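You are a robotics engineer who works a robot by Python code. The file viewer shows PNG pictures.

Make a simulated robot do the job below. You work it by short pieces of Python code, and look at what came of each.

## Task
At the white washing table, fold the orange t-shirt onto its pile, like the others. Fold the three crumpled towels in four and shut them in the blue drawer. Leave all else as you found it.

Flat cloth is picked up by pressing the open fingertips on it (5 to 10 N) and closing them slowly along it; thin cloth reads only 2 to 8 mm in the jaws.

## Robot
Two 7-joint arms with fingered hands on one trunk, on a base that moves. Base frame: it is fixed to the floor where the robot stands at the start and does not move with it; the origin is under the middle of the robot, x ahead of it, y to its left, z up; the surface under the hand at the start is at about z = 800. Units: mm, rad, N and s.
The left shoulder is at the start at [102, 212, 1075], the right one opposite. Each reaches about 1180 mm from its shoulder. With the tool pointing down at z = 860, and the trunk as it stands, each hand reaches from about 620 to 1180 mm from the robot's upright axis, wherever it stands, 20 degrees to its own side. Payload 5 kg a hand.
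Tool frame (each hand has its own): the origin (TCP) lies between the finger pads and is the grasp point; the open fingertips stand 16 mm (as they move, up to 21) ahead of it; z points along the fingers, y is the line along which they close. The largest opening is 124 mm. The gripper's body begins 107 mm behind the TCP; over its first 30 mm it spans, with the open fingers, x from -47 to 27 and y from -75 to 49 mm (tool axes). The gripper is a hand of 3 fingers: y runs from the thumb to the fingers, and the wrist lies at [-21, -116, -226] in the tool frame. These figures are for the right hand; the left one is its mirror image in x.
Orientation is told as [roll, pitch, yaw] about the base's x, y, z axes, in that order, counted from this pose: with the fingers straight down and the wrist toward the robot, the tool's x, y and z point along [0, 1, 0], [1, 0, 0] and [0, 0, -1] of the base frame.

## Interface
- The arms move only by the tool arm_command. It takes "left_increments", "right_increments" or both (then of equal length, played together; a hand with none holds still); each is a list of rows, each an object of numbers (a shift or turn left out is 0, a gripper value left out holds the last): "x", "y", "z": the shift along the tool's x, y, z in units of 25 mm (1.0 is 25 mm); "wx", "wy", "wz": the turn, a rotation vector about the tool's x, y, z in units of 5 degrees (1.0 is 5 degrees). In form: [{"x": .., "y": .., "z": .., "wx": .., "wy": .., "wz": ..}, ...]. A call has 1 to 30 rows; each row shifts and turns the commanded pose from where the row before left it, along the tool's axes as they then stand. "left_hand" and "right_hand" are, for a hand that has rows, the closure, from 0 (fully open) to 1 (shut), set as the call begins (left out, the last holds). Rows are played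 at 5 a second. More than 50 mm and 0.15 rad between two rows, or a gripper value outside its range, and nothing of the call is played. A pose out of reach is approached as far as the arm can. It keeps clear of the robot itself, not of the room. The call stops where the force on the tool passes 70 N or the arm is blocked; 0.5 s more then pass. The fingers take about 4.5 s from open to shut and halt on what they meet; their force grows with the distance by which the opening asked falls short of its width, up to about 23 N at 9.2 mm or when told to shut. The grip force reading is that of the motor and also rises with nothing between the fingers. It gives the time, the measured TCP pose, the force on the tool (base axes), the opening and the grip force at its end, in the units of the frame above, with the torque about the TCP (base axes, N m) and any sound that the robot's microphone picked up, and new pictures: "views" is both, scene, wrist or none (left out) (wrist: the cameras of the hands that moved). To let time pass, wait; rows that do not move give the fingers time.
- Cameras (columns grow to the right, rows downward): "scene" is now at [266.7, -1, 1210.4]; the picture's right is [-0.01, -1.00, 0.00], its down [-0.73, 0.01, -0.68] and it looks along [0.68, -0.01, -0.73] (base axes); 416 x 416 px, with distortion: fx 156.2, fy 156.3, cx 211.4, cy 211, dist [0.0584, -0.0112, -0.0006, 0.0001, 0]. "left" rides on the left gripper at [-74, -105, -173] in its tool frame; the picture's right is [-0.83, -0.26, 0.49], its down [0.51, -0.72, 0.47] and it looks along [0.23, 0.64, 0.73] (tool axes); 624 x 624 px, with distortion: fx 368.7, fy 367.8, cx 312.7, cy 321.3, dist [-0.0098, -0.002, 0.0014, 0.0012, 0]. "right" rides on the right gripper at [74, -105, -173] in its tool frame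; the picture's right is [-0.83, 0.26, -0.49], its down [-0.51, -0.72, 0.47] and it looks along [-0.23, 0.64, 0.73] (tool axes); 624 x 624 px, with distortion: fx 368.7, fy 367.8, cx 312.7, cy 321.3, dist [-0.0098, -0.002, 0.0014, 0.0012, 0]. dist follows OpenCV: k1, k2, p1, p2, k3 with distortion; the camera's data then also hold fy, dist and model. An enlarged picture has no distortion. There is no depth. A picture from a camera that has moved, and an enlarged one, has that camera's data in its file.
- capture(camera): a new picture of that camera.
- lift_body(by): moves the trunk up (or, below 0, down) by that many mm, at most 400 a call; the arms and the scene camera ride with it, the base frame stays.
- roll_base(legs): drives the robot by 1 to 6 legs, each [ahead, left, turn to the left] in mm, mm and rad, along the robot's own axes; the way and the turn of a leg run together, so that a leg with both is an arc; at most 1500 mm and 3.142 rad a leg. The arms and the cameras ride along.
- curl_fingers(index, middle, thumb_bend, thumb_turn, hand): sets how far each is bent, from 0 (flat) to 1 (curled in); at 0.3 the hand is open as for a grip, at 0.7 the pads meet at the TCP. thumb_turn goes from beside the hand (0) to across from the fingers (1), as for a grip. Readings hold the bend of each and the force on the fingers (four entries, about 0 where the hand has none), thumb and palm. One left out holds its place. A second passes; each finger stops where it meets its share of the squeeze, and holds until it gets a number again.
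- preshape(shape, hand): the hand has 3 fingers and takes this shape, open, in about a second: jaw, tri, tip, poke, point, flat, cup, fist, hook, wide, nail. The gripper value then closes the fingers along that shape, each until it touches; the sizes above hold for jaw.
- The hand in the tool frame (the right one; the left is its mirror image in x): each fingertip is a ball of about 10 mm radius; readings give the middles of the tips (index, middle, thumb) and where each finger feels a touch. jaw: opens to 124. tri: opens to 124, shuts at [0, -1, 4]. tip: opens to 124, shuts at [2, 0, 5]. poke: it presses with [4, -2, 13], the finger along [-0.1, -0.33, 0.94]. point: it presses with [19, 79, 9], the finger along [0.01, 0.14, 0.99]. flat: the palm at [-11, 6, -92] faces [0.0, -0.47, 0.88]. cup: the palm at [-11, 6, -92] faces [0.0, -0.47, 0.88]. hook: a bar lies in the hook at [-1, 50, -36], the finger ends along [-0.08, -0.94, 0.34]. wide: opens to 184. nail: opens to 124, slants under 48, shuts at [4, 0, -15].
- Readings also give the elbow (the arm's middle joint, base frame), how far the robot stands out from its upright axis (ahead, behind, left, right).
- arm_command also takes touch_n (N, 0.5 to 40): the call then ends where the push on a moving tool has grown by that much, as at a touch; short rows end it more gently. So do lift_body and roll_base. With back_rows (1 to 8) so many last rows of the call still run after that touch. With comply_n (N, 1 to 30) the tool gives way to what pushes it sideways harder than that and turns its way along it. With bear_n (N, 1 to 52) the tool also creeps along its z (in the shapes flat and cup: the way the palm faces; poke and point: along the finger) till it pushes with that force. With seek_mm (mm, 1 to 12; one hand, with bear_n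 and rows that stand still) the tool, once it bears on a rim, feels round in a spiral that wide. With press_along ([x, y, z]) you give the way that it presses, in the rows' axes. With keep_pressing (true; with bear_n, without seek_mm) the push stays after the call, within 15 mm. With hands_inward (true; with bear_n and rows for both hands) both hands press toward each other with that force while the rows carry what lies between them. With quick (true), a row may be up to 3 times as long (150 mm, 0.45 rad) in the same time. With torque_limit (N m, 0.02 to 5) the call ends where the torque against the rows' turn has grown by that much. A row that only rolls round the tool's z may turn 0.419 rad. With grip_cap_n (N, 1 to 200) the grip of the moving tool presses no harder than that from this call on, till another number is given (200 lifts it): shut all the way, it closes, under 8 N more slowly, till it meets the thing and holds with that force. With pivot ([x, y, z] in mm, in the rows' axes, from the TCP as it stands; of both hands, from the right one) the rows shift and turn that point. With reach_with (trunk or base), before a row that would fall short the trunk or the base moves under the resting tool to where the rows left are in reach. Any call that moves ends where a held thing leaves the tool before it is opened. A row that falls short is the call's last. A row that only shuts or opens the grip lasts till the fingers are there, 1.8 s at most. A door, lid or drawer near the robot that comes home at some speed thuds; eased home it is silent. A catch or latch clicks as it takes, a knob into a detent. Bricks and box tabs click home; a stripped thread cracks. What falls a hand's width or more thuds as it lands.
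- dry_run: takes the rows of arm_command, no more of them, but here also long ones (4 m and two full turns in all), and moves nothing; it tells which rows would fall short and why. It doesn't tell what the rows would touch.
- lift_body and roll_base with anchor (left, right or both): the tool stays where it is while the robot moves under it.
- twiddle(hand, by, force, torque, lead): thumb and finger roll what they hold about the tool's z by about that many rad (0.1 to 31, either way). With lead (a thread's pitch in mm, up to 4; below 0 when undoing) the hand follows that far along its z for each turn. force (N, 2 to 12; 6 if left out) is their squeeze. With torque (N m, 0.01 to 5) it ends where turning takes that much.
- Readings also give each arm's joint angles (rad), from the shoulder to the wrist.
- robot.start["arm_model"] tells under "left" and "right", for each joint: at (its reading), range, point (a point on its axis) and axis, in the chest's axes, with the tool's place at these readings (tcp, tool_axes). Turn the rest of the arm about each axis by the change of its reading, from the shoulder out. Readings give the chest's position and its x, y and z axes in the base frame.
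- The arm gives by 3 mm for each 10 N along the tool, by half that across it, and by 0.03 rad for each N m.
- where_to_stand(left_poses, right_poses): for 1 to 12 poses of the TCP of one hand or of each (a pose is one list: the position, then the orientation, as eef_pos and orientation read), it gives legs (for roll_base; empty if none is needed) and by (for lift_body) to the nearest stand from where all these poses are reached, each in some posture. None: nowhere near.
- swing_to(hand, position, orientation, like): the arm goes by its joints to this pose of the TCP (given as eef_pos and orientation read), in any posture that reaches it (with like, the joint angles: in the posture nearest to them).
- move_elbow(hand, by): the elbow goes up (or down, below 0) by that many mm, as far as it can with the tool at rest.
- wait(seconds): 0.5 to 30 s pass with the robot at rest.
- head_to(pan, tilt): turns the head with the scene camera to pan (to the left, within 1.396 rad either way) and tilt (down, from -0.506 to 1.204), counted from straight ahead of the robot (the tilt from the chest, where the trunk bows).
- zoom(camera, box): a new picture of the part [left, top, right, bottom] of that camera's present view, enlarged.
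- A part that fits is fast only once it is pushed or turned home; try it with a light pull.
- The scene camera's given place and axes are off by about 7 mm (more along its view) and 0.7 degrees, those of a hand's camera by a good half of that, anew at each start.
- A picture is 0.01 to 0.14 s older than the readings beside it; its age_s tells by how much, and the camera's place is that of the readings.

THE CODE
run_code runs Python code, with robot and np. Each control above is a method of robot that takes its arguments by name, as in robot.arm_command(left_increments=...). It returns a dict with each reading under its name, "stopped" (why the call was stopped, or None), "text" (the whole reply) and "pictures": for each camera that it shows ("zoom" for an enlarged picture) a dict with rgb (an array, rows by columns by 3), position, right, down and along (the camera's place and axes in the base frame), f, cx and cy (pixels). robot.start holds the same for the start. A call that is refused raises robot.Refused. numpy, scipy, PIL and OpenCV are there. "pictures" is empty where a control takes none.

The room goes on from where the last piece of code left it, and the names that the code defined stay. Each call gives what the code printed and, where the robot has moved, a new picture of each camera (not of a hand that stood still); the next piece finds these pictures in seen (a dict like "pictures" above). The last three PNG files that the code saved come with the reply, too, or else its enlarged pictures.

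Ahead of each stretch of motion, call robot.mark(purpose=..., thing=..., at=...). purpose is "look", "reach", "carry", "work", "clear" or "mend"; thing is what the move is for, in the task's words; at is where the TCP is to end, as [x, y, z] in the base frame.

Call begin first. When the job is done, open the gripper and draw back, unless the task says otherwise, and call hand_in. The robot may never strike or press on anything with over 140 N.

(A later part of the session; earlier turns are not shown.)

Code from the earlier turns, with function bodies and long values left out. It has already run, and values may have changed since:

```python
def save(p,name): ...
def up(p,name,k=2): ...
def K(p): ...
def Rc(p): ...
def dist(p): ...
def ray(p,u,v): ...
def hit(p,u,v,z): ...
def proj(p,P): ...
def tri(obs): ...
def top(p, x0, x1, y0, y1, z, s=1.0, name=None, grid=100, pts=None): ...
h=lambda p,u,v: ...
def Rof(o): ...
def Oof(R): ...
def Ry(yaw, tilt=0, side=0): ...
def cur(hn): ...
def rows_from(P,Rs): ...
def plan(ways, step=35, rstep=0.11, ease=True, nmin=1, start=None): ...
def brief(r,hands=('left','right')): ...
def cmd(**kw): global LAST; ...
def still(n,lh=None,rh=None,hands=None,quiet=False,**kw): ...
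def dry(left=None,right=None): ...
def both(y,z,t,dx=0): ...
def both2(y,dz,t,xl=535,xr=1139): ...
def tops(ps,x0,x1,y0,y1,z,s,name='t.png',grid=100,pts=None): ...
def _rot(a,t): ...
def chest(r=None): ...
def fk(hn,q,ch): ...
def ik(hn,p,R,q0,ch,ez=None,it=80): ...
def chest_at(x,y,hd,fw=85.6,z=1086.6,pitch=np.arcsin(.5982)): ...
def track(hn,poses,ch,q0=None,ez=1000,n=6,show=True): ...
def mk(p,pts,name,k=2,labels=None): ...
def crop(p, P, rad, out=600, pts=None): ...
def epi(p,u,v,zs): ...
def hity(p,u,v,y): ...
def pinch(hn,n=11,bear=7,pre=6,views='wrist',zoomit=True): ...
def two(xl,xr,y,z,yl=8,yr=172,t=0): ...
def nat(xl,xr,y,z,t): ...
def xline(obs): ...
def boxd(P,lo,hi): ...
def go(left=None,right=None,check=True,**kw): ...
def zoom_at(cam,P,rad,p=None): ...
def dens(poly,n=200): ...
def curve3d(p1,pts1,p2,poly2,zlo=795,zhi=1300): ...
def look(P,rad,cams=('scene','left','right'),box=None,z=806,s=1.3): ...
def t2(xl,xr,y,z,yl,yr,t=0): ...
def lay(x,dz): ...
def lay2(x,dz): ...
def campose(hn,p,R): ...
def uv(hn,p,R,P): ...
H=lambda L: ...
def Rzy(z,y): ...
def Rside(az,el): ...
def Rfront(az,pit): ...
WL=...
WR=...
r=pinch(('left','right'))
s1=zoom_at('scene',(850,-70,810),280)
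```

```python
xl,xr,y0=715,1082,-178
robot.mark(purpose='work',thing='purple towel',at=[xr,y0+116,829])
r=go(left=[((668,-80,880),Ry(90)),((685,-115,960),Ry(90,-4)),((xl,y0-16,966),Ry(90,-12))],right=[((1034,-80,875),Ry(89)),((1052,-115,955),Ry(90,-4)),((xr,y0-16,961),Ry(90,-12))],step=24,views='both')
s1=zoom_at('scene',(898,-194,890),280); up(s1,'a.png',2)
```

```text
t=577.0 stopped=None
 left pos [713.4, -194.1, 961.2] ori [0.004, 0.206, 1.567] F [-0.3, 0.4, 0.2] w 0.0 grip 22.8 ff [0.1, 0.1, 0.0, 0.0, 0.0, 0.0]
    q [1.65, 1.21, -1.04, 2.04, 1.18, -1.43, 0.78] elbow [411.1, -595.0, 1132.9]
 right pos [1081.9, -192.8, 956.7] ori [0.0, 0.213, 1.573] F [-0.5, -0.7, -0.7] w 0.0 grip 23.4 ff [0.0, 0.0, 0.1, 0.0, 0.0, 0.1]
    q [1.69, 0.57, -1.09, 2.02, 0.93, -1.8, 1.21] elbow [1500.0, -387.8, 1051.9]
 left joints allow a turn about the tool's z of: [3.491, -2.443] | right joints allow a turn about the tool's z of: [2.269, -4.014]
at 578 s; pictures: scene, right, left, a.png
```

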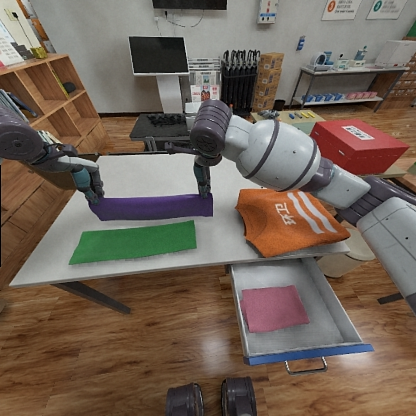

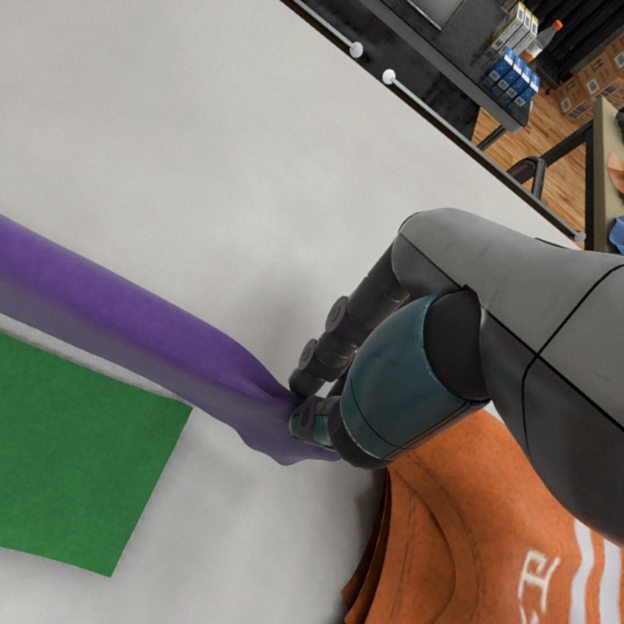

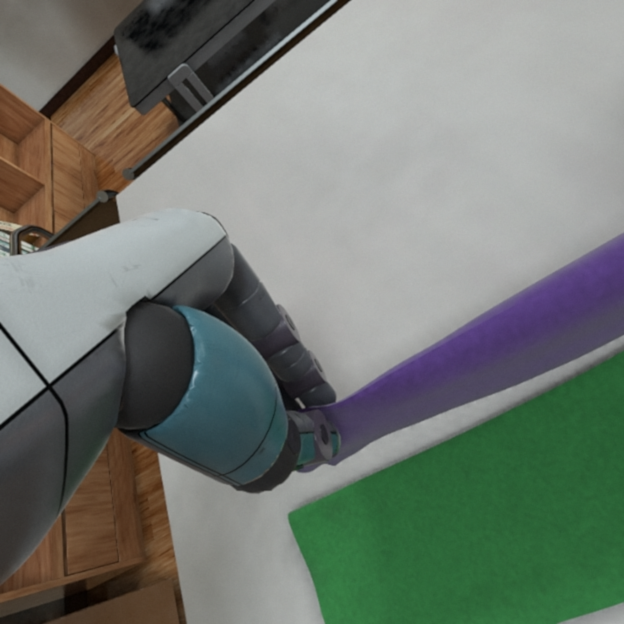

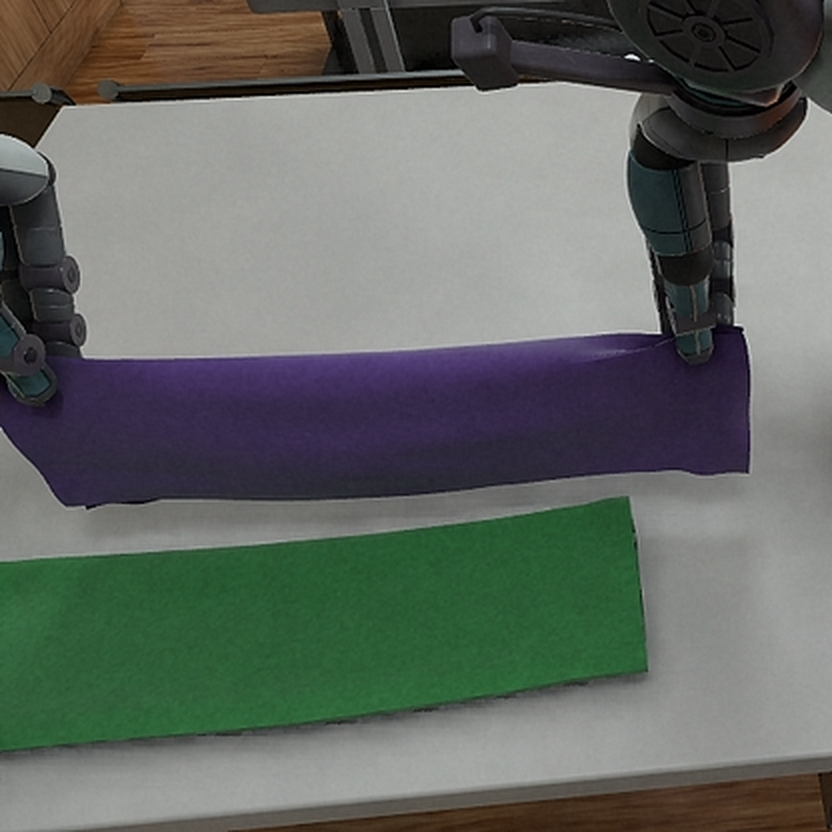

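```python
r=go(left=lay2(xl,5),right=lay2(xr,0),step=18,views='both')
ps=look((898,-125,810),270,box=(640,1160,-250,0),z=806,s=1.5)
```

```text
t=582.4 stopped=None
 left pos [715.3, -63.0, 833.3] ori [-0.005, 0.373, 1.571] F [-1.0, -0.4, 0.7] w 0.0 grip 22.5 ff [0.0, 0.0, 0.0, 0.1, 0.0, 0.1]
    q [1.65, 0.9, -1.15, 1.51, 1.16, -1.38, 0.56] elbow [492.9, -484.1, 1074.0]
 right pos [1082.4, -61.7, 829.2] ori [-0.003, 0.367, 1.573] F [-0.2, -0.9, -0.3] w 0.0 grip 23.1 ff [0.1, 0.1, 0.0, 0.0, 0.0, 0.0]
    q [1.65, 0.43, -1.15, 1.5, 0.92, -1.58, 0.92] elbow [1439.0, -371.0, 1019.1]
 left joints allow a turn about the tool's z of: [1.92, -2.443] | right joints allow a turn about the tool's z of: [2.094, -2.269]
at 582 s; pictures: scene, right, left, z1.png, t.png
```

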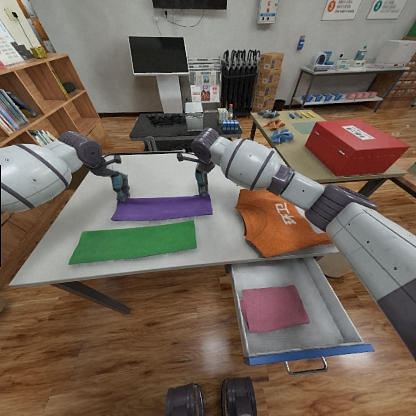

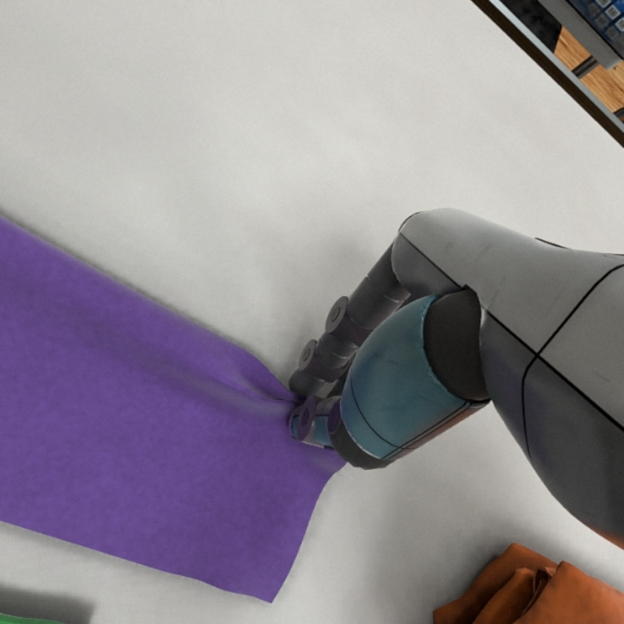

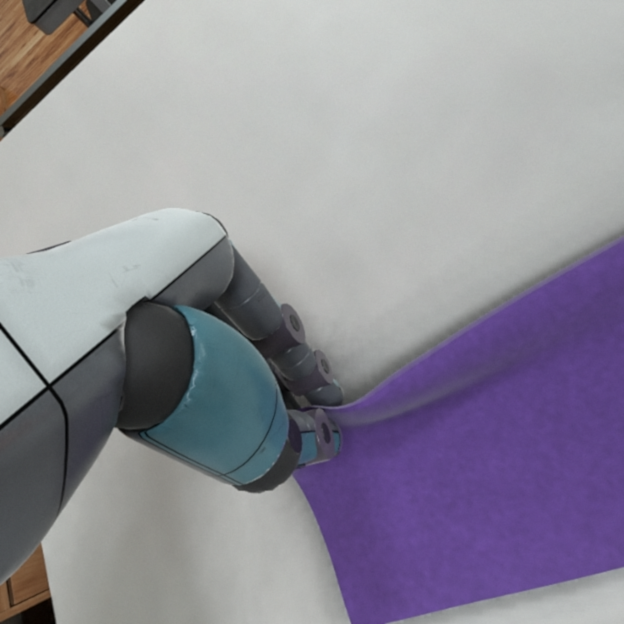

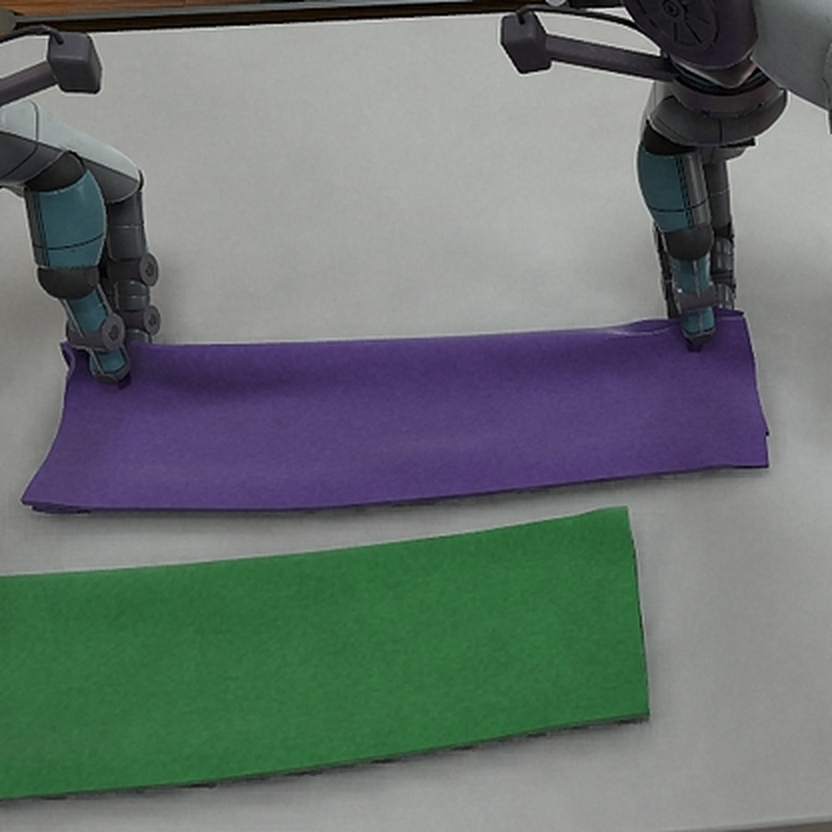

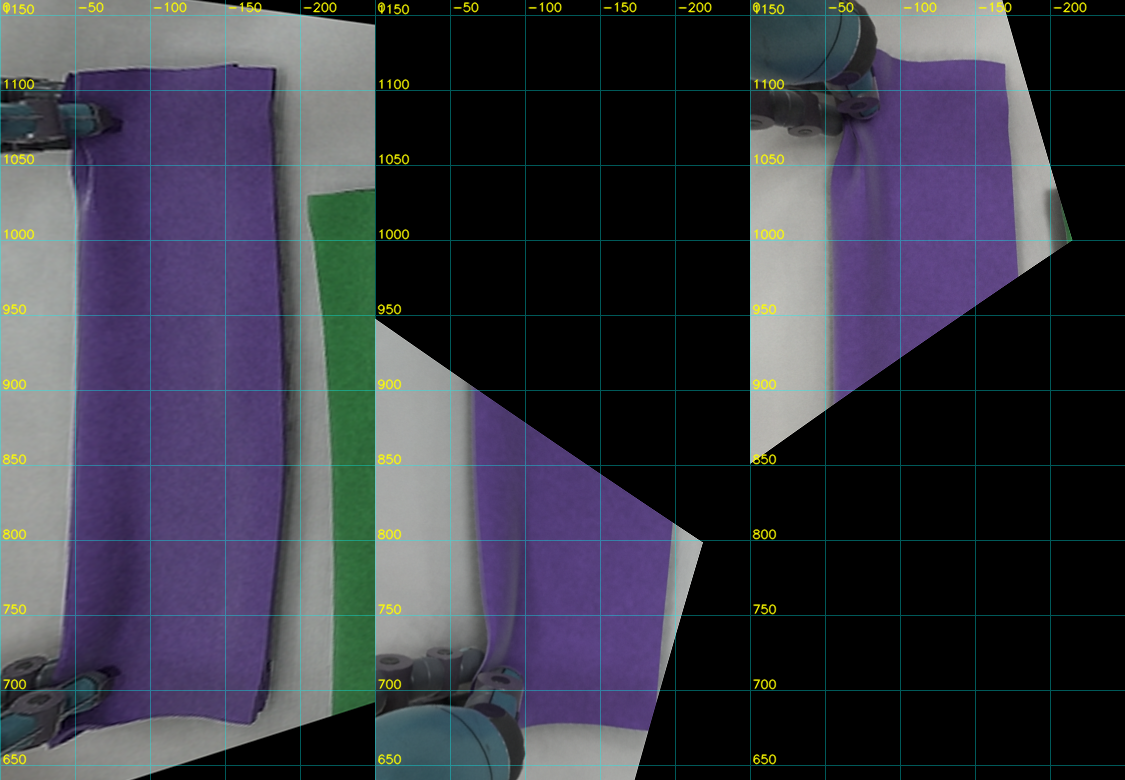

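```python
robot.mark(purpose='clear',thing='purple towel',at=[1075,-45,865])
r=go(left=[((715,-60,841),Ry(90,-21))],right=[((1082,-59,836),Ry(90,-21))],lh=0.58,rh=0.58,nmin=5,quiet=True)
robot.mark(purpose='reach',thing='purple towel',at=[897,-120,870])
r=go(left=[((713,-42,868),Ry(90,-18)),((660,-90,950),Ry(85,-5)),((600,-170,1010),Ry(78,8))],right=[((1080,-42,864),Ry(92,-18)),((1000,-80,905),Ry(135,-5)),((900,-120,885),Ry(180))],step=28,rstep=0.13,views='both')
ps=look((898,-125,810),270,box=(640,1160,-250,0),z=808,s=1.5)
```

```text
t=587.5 stopped=None
 left pos [600.1, -169.9, 1011.0] ori [0.0, -0.142, 1.356] F [-0.5, 0.9, 0.0] w 51.0 grip 0.1 ff [0.0, 0.0, 0.0, 0.0, 0.0, 0.1]
    q [1.55, 1.49, -0.96, 1.99, 1.31, -0.9, 0.35] elbow [373.0, -714.0, 1183.0]
 right pos [899.2, -119.1, 886.3] ori [0.002, 0.0, 3.137] F [-0.1, -0.6, -0.2] w 51.9 grip 0.1 ff [0.0, 0.0, 0.0, 0.0, 0.0, 0.0]
    q [1.67, 0.28, -1.13, 1.45, 1.45, -1.25, -0.55] elbow [1369.9, -347.0, 1022.9]
 left joints allow a turn about the tool's z of: [3.316, -2.618] | right joints allow a turn about the tool's z of: [3.316, -2.443]
at 588 s; pictures: scene, right, left, z1.png, t.png
```

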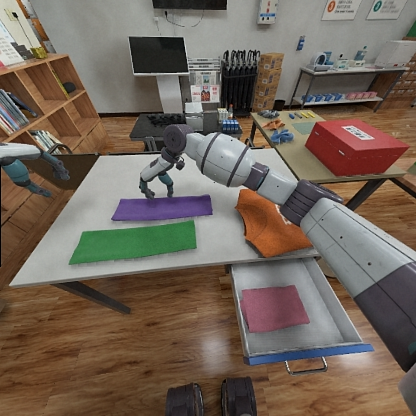

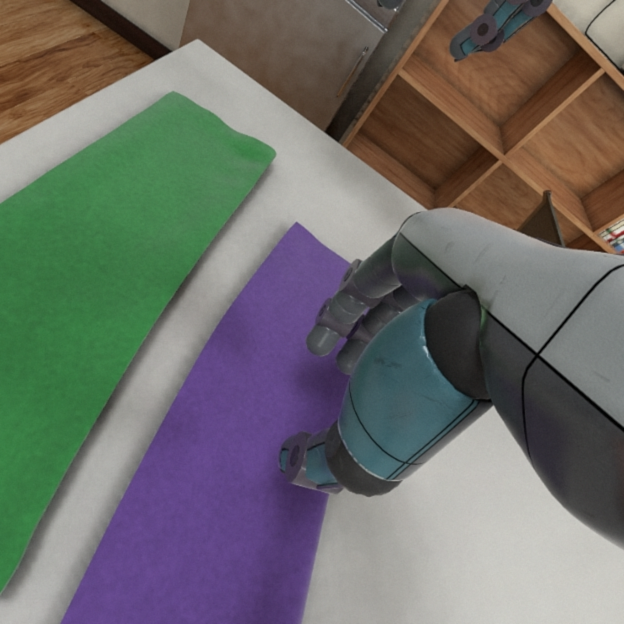

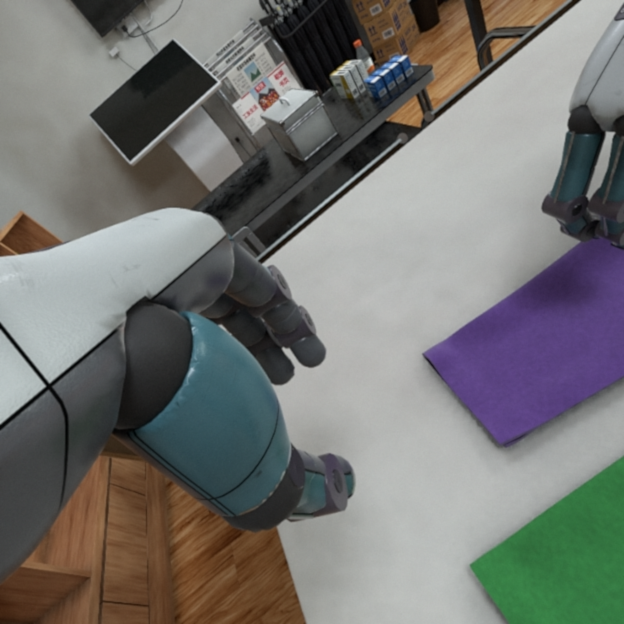

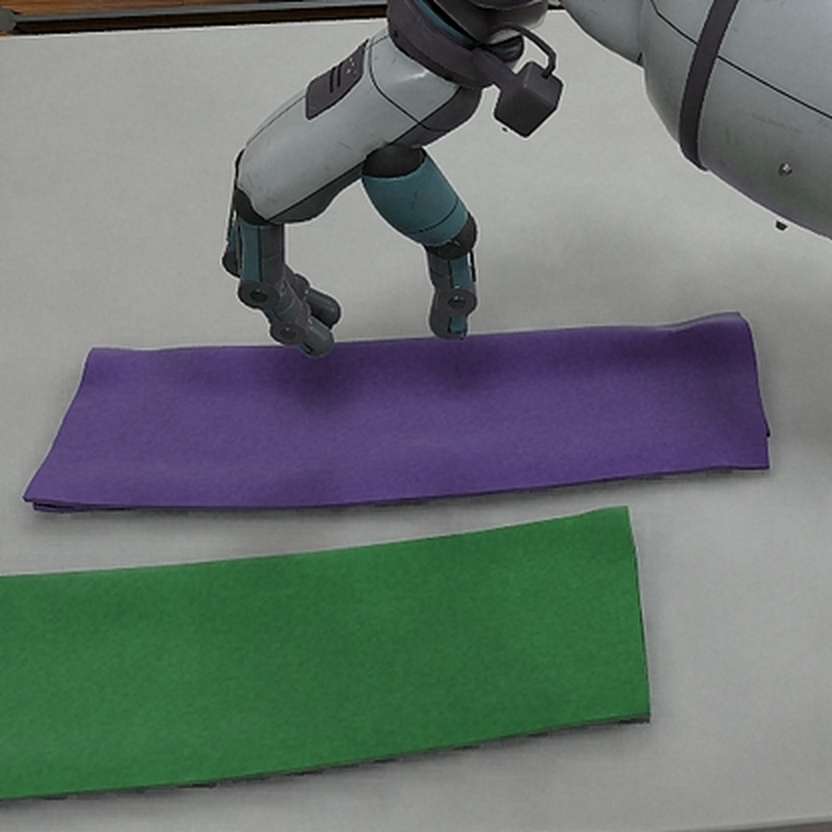

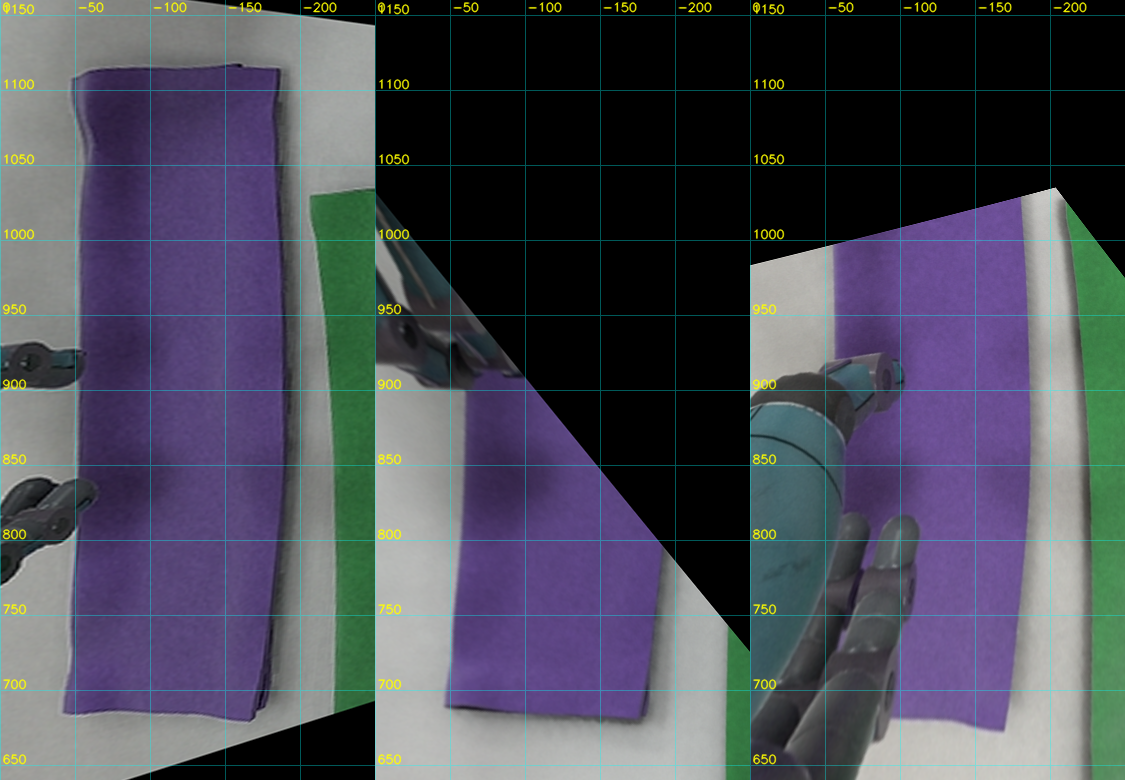

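```python
robot.mark(purpose='reach',thing='purple towel',at=[899,-122,819])
r=go(right=[((899,-123,823),Ry(180))],rh=0.54,step=16)
r=pinch('right',bear=8)
```

```text
t=589.5 stopped=None
 right pos [899.1, -122.3, 822.1] ori [0.002, 0.0, -3.14] F [-0.1, -0.8, 0.2] w 55.2 grip 0.1 ff [0.1, 0.0, 0.1, 0.1, 0.1, 0.1]
    q [1.6, 0.28, -1.17, 1.42, 1.42, -1.19, -0.6] elbow [1369.1, -360.9, 993.8]
 right joints allow a turn about the tool's z of: [3.316, -2.443]
t=591.3 stopped=None
 right pos [898.9, -122.3, 817.3] ori [-0.004, -0.005, 3.142] F [1.8, -1.1, 8.7] w 56.9 grip 0.1 ff [0.1, 0.0, 0.0, 0.0, 0.0, 0.0]
    q [1.6, 0.28, -1.17, 1.42, 1.41, -1.18, -0.61] elbow [1368.9, -361.9, 990.0]
 right joints allow a turn about the tool's z of: [3.316, -2.443]
t=596.3 stopped=None
 right pos [898.4, -123.4, 818.1] ori [-0.004, -0.002, -3.14] F [-0.3, -2.7, 8.5] w 0.0 grip 23.3 ff [0.0, 0.0, 0.1, 0.0, 0.0, 0.0]
    q [1.6, 0.28, -1.17, 1.42, 1.41, -1.18, -0.61] elbow [1369.0, -361.9, 991.1]
 right joints allow a turn about the tool's z of: [3.316, -2.443]
at 596 s; pictures: scene, right, p_right.png
```

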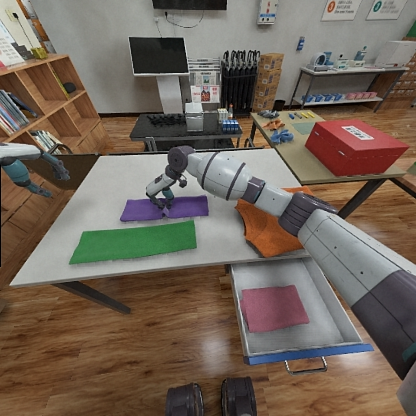

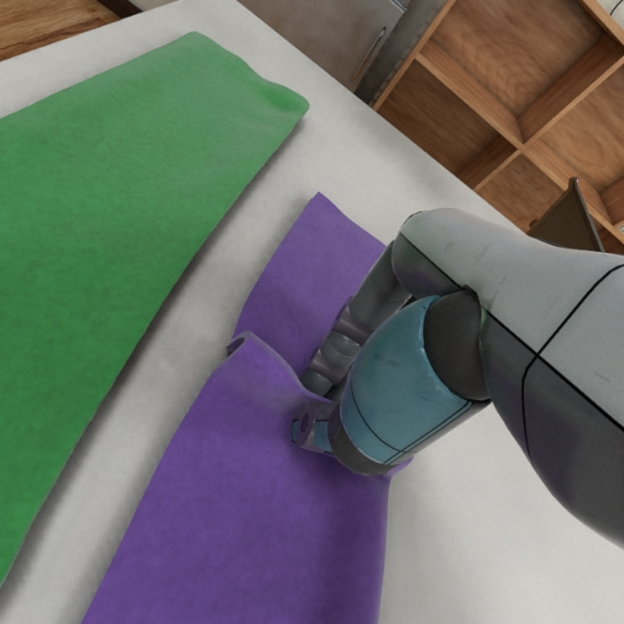

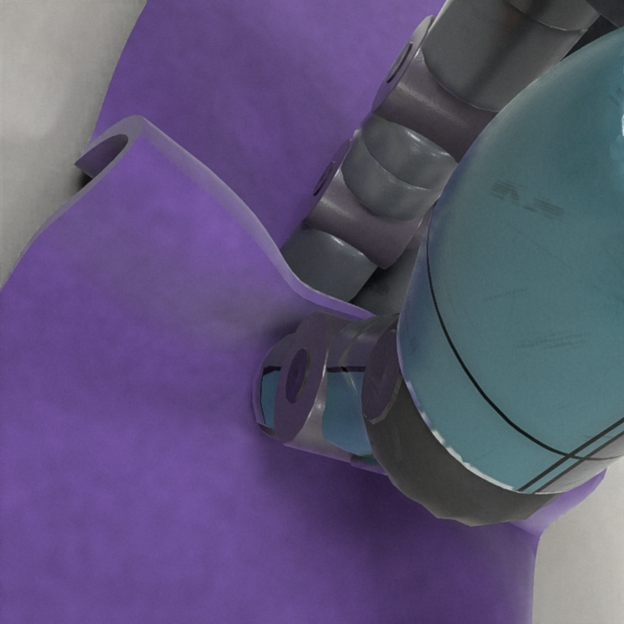

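```python
robot.mark(purpose='work',thing='purple towel',at=[930,-150,1065])
r=go(right=[((899,-123,960),Ry(180)),((905,-128,1040),Ry(180)),((925,-145,1068),Ry(180))],step=24,views='both')
s1=zoom_at('scene',(925,-145,960),160); up(s1,'a.png',2)
l1=robot.capture(camera='left')['pictures']['left']; up(l1,'b.png',1)
```

```text
t=599.6 stopped=None
 right pos [925.5, -142.9, 1063.8] ori [0.007, -0.002, 3.135] F [0.2, -1.0, -1.3] w 0.0 grip 23.0 ff [0.0, 0.0, 0.0, 0.0, 0.1, 0.1]
    q [1.84, 0.32, -1.02, 1.56, 1.57, -1.43, -0.4] elbow [1388.0, -327.0, 1104.0]
 right joints allow a turn about the tool's z of: [3.84, -2.443]
at 601 s; pictures: scene, right, a.png, b.png
```

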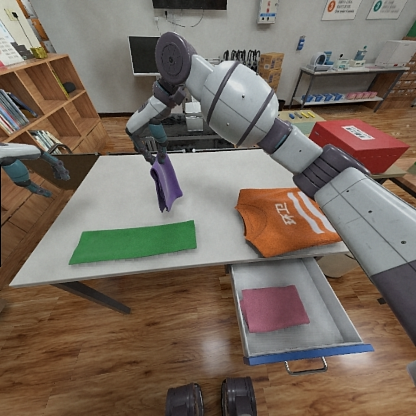

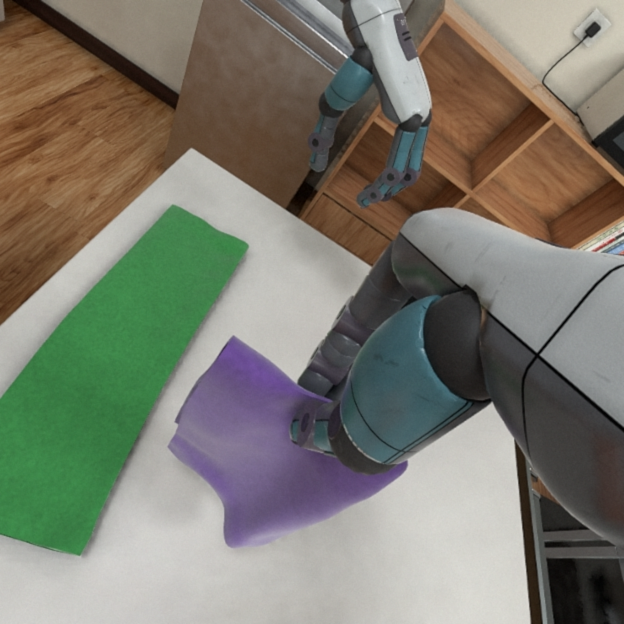

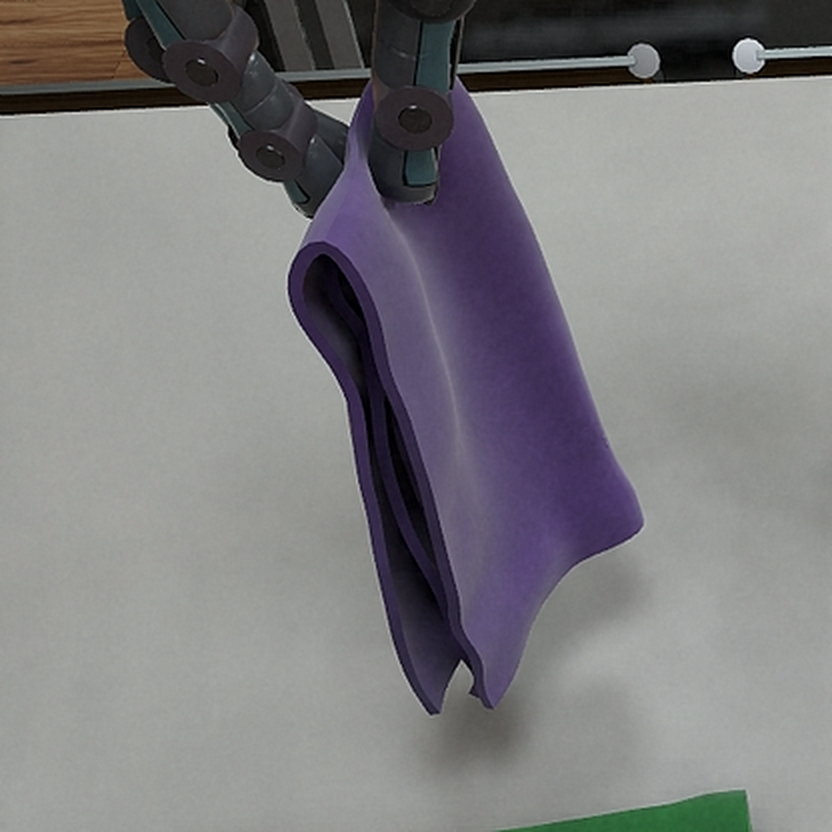

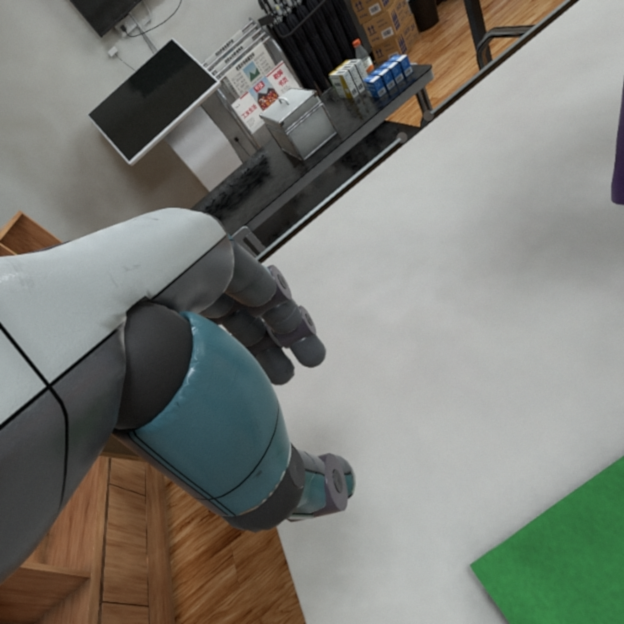

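```python
robot.mark(purpose='carry',thing='purple towel',at=[925,-343,1064])
r=robot.roll_base(legs=[[-200,0,0]]); LAST=r; brief(r); print(r['robot x, y, heading'])
s1=zoom_at('scene',(1355,-520,660),250); up(s1,'a.png',2)
tops([s1],1130,1570,-720,-380,650,1.8,grid=50)
```

```text
t=603.4 stopped=None
 left pos [599.2, -369.6, 1009.5] ori [0.0, -0.14, 1.358] F [-0.3, 0.9, -0.1] w 51.0 grip 0.0 ff [0.0, 0.0, 0.0, 0.0, 0.1, 0.0]
    q [1.55, 1.48, -0.96, 1.99, 1.31, -0.9, 0.35] elbow [373.1, -914.0, 1183.0]
 right pos [925.1, -343.0, 1063.0] ori [0.005, -0.002, 3.138] F [-0.2, -0.4, -1.0] w 0.0 grip 22.9 ff [0.1, 0.0, 0.0, 0.0, 0.0, 0.0]
    q [1.84, 0.32, -1.02, 1.57, 1.57, -1.43, -0.4] elbow [1389.2, -526.1, 1104.1]
[1060.4, -1058.1, 1.572]
at 604 s; pictures: scene, right, left, a.png, t.png
```

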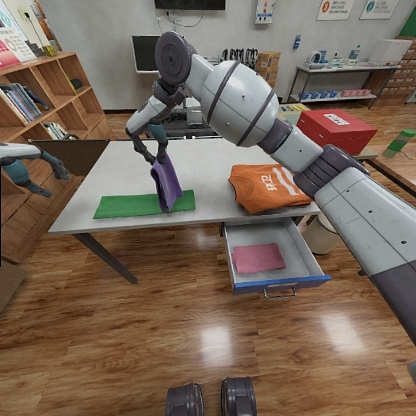

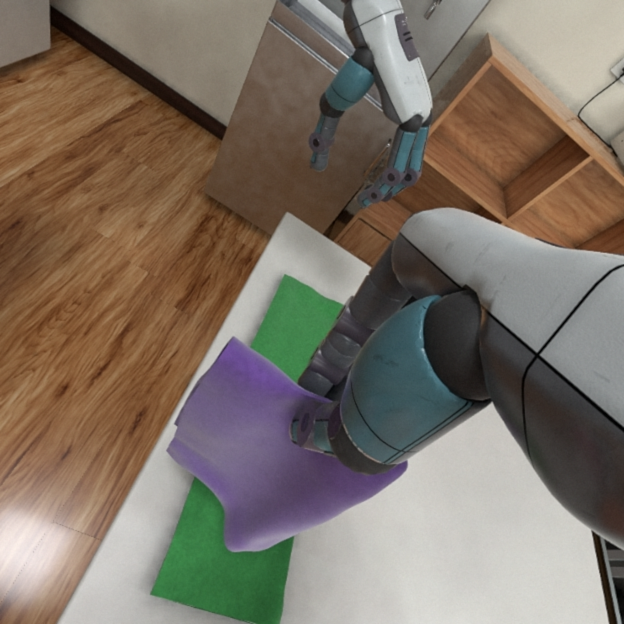

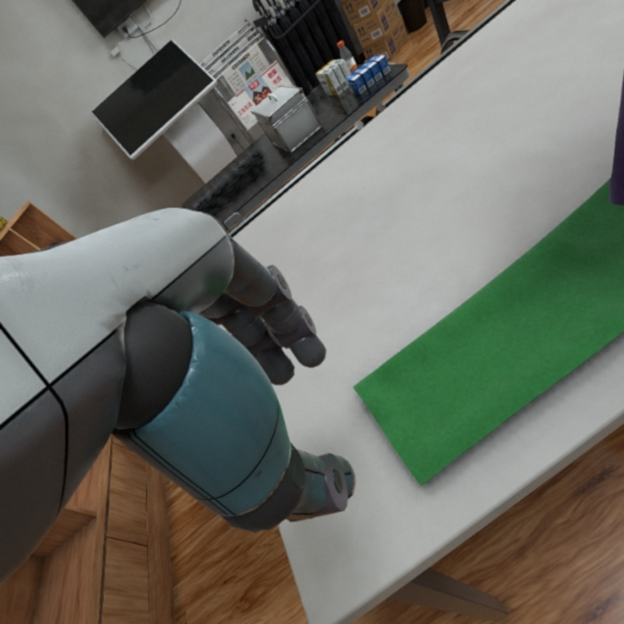

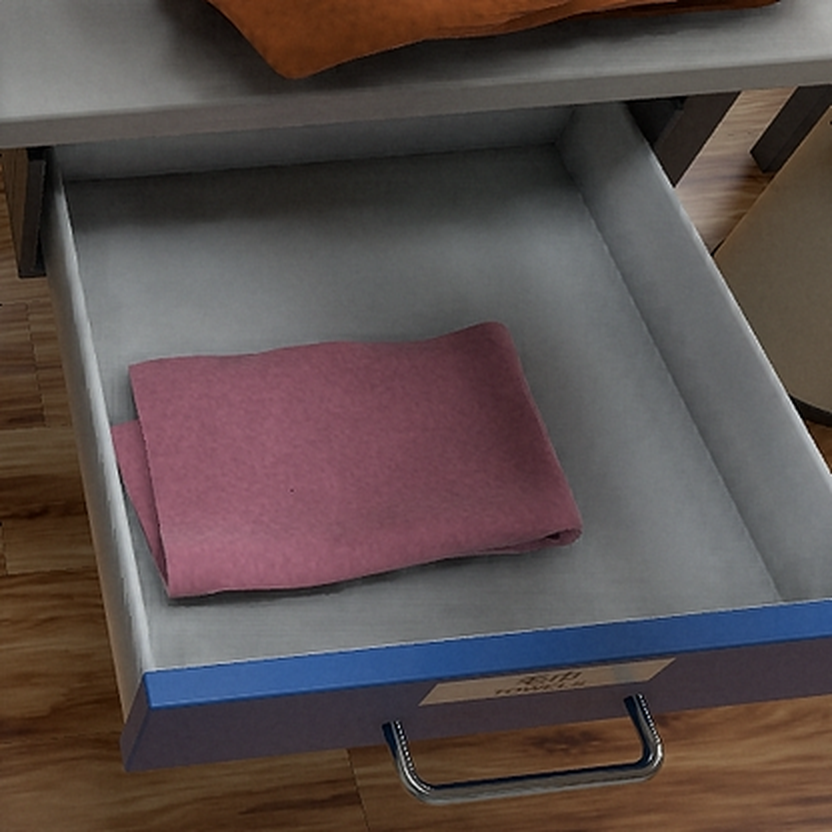

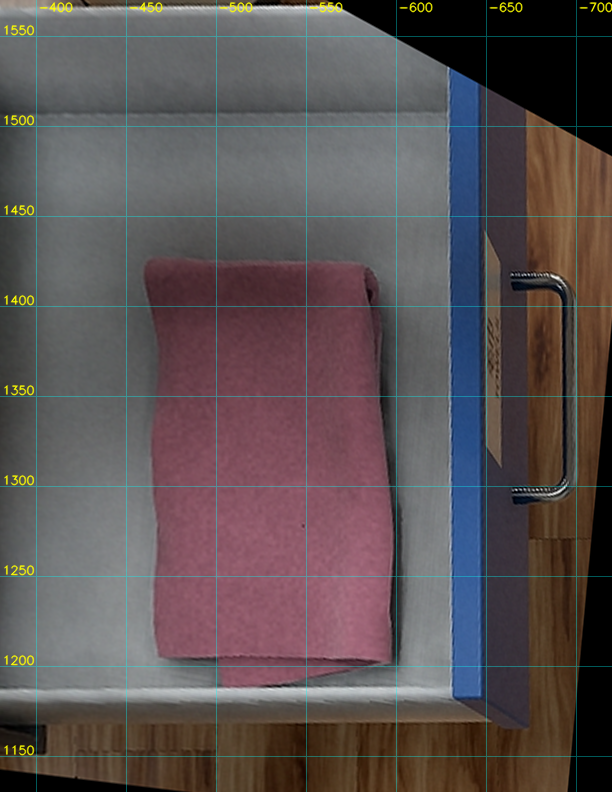

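```python
def drawer_path(dz,dx=6,y=-530):
    return [((1040,y+15,1035),Ry(180)),((1130+dx,y,905+dz),Ry(180,10)),((1235+dx,y,812+dz),Ry(180,18)),((1310+dx,y,752+dz+2),Ry(180,21)),((1370+dx,y,699+dz+4),Ry(180,21)),((1398+dx,y,674+dz+6),Ry(180,21))]
DP=drawer_path(20)
W0=[((965,-440,1062),Ry(180))]
track('right',W0+DP,chest(),ez=1100); dry(right=W0+DP)
robot.mark(purpose='carry',thing='purple towel',at=list(DP[-1][0]))
r=go(right=W0+DP[:3],step=24,views='both')
s1=zoom_at('scene',(1290,-520,720),230); up(s1,'a.png',2)
```

```text
right [ 965 -440 1062] err 0/0 [ 1.82  0.47 -1.04  1.89  1.6  -1.39 -0.23] elb [1460. -551. 1100.] wr [1081. -419. 1288.]
  right [1040 -515 1035] err 0/0 [ 1.78  0.7  -1.07  2.15  1.64 -1.31 -0.18] elb [1553. -606. 1100.] wr [1156. -494. 1261.]
  right [1136 -530  925] err 0/0 [ 1.66  1.06 -1.24  2.21  1.78 -0.92 -0.58] elb [1670. -734. 1100.] wr [1289. -509. 1127.]
  right [1241 -530  832] err 0/0 [ 1.44  1.26 -1.26  2.08  2.13 -0.81 -1.19] elb [1714. -828. 1100.] wr [1421. -509. 1011.]
  right [1316 -530  774] err 0/0 [ 1.31  1.31 -1.24  1.92  2.35 -0.86 -1.55] elb [1724. -860. 1100.] wr [1505. -509.  943.]
  right [1376 -530  723] err 0/0 [ 1.3   1.32 -1.32  1.78  2.46 -0.92 -1.76] elb [1726. -865. 1100.] wr [1565. -509.  892.]
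  right [1404 -530  700] err 0/0 [ 1.33  1.32 -1.39  1.7   2.52 -0.95 -1.86] elb [1725. -863. 1100.] wr [1593. -509.  869.]
every row is in reach
right fingertips at the last pose, as now bent (base frame): [[1398.0, -535.0, 698.0], [1399.0, -516.0, 698.0], [1422.0, -530.0, 690.0]]
t=611.3 stopped=None
 right pos [1241.8, -531.6, 833.3] ori [0.0, -0.311, 3.142] F [0.5, -0.2, -0.3] w 0.0 grip 23.4 ff [0.0, 0.0, 0.0, 0.0, 0.0, 0.0]
    q [1.02, 1.16, -0.74, 2.08, 1.96, -0.98, -1.07] elbow [1699.9, -854.1, 1027.1]
 right joints allow a turn about the tool's z of: [3.142, -2.618]
at 612 s; pictures: scene, right, a.png
```

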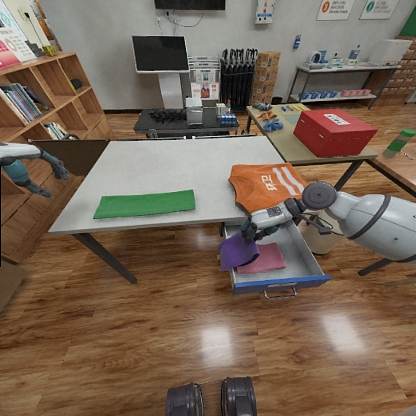

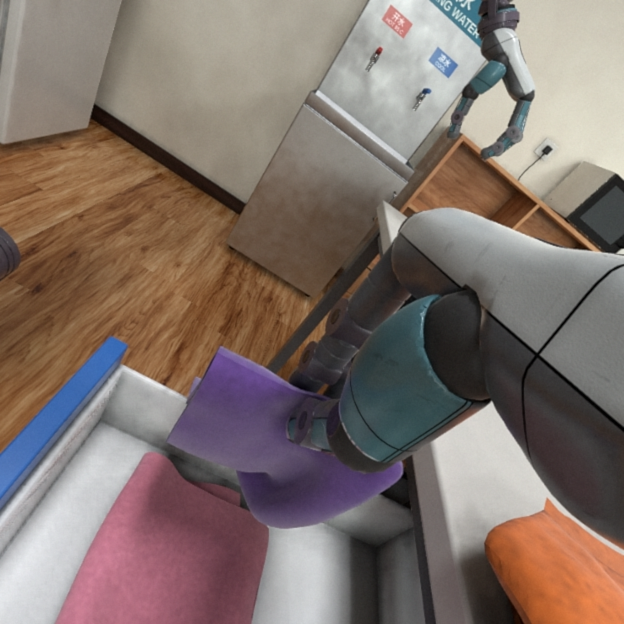

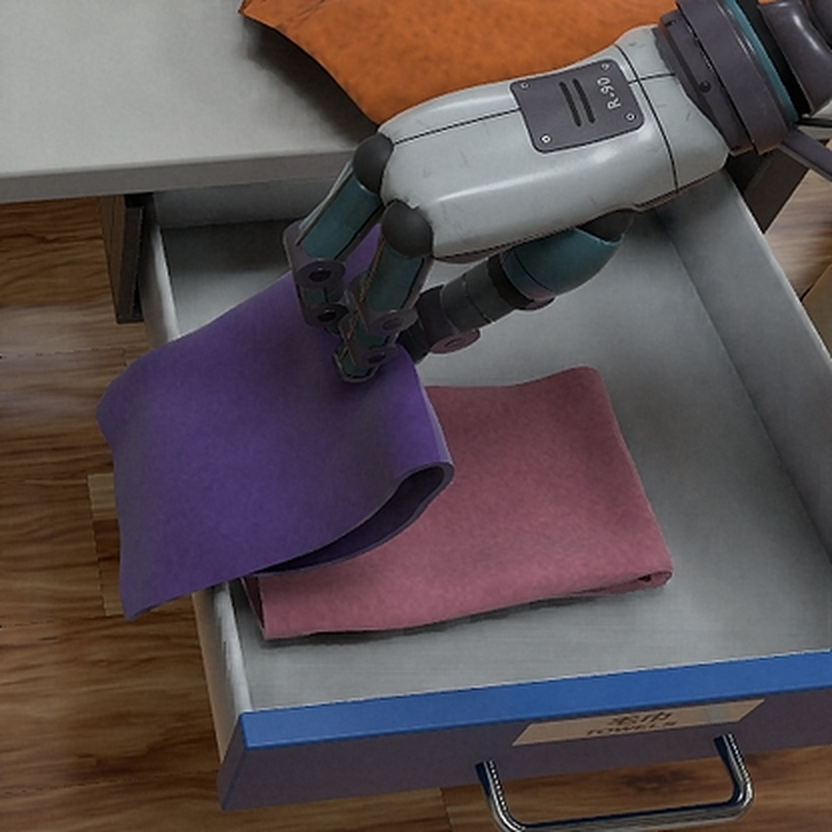

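```python
r=go(right=[((1316,-530,778),Ry(180,21)),((1378,-530,728),Ry(180,21)),((1414,-530,700),Ry(180,21))],step=18,views='both')
s1=zoom_at('scene',(1330,-525,680),210); up(s1,'a.png',2)
```

```text
t=615.3 stopped=None
 right pos [1413.1, -529.6, 699.3] ori [-0.002, -0.367, 3.142] F [0.5, -0.3, 0.0] w 0.0 grip 22.8 ff [0.0, 0.1, 0.0, 0.0, 0.1, 0.0]
    q [0.77, 1.22, -0.67, 1.69, 2.27, -1.1, -1.7] elbow [1711.9, -906.9, 1029.0]
 right joints allow a turn about the tool's z of: [1.047, -1.92]
at 615 s; pictures: scene, right, a.png
```

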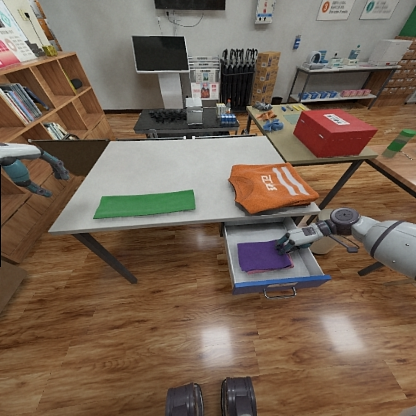

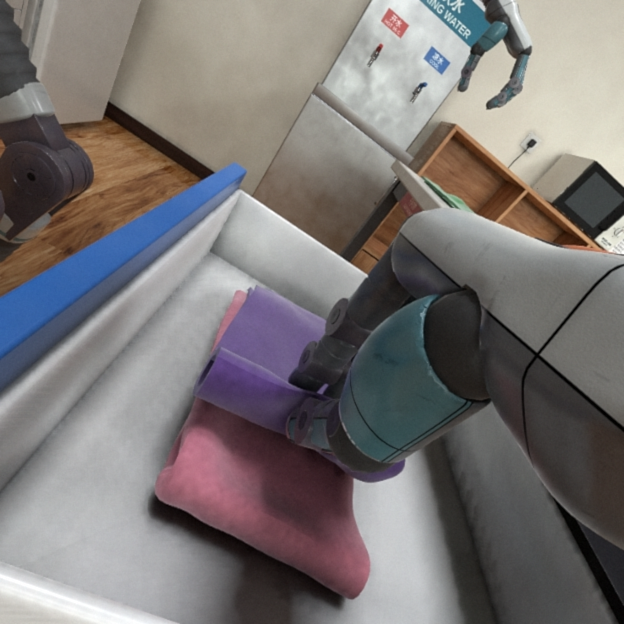

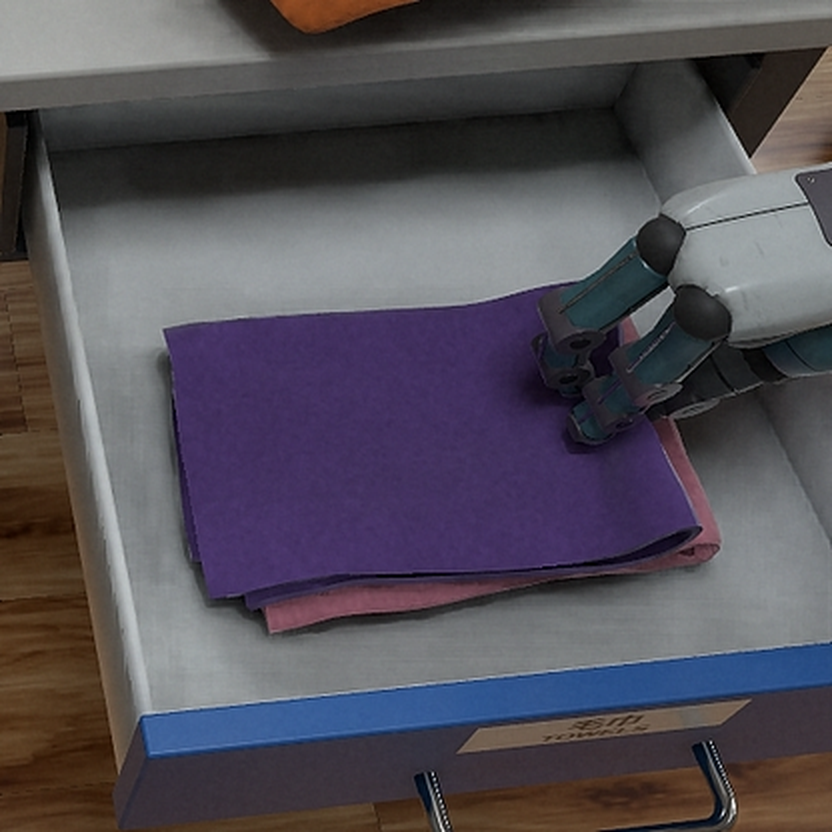

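```python
robot.mark(purpose='clear',thing='purple towel',at=[1420,-532,800])
r=go(right=[((1418,-530,699),Ry(180,21))],rh=0.6,nmin=5,quiet=True)
r=go(right=[((1432,-530,738),Ry(180,21)),((1410,-532,810),Ry(180,18))],step=22,views='both')
s1=zoom_at('scene',(1340,-525,680),210); up(s1,'a.png',2)
s2=zoom_at('scene',(822,-290,810),290); tops([s2],560,1090,-420,-170,808,1.6,grid=50)
```

```text
t=619.7 stopped=None
 right pos [1409.8, -531.5, 809.7] ori [0.007, -0.319, 3.142] F [0.9, -0.2, 0.1] w 48.7 grip 0.0 ff [0.1, 0.0, 0.0, 0.0, 0.0, 0.0]
    q [0.84, 1.36, -0.62, 1.86, 2.29, -1.1, -1.52] elbow [1734.0, -914.0, 1095.1]
 right joints allow a turn about the tool's z of: [0.873, -2.094]
at 620 s; pictures: scene, right, a.png, t.png
```

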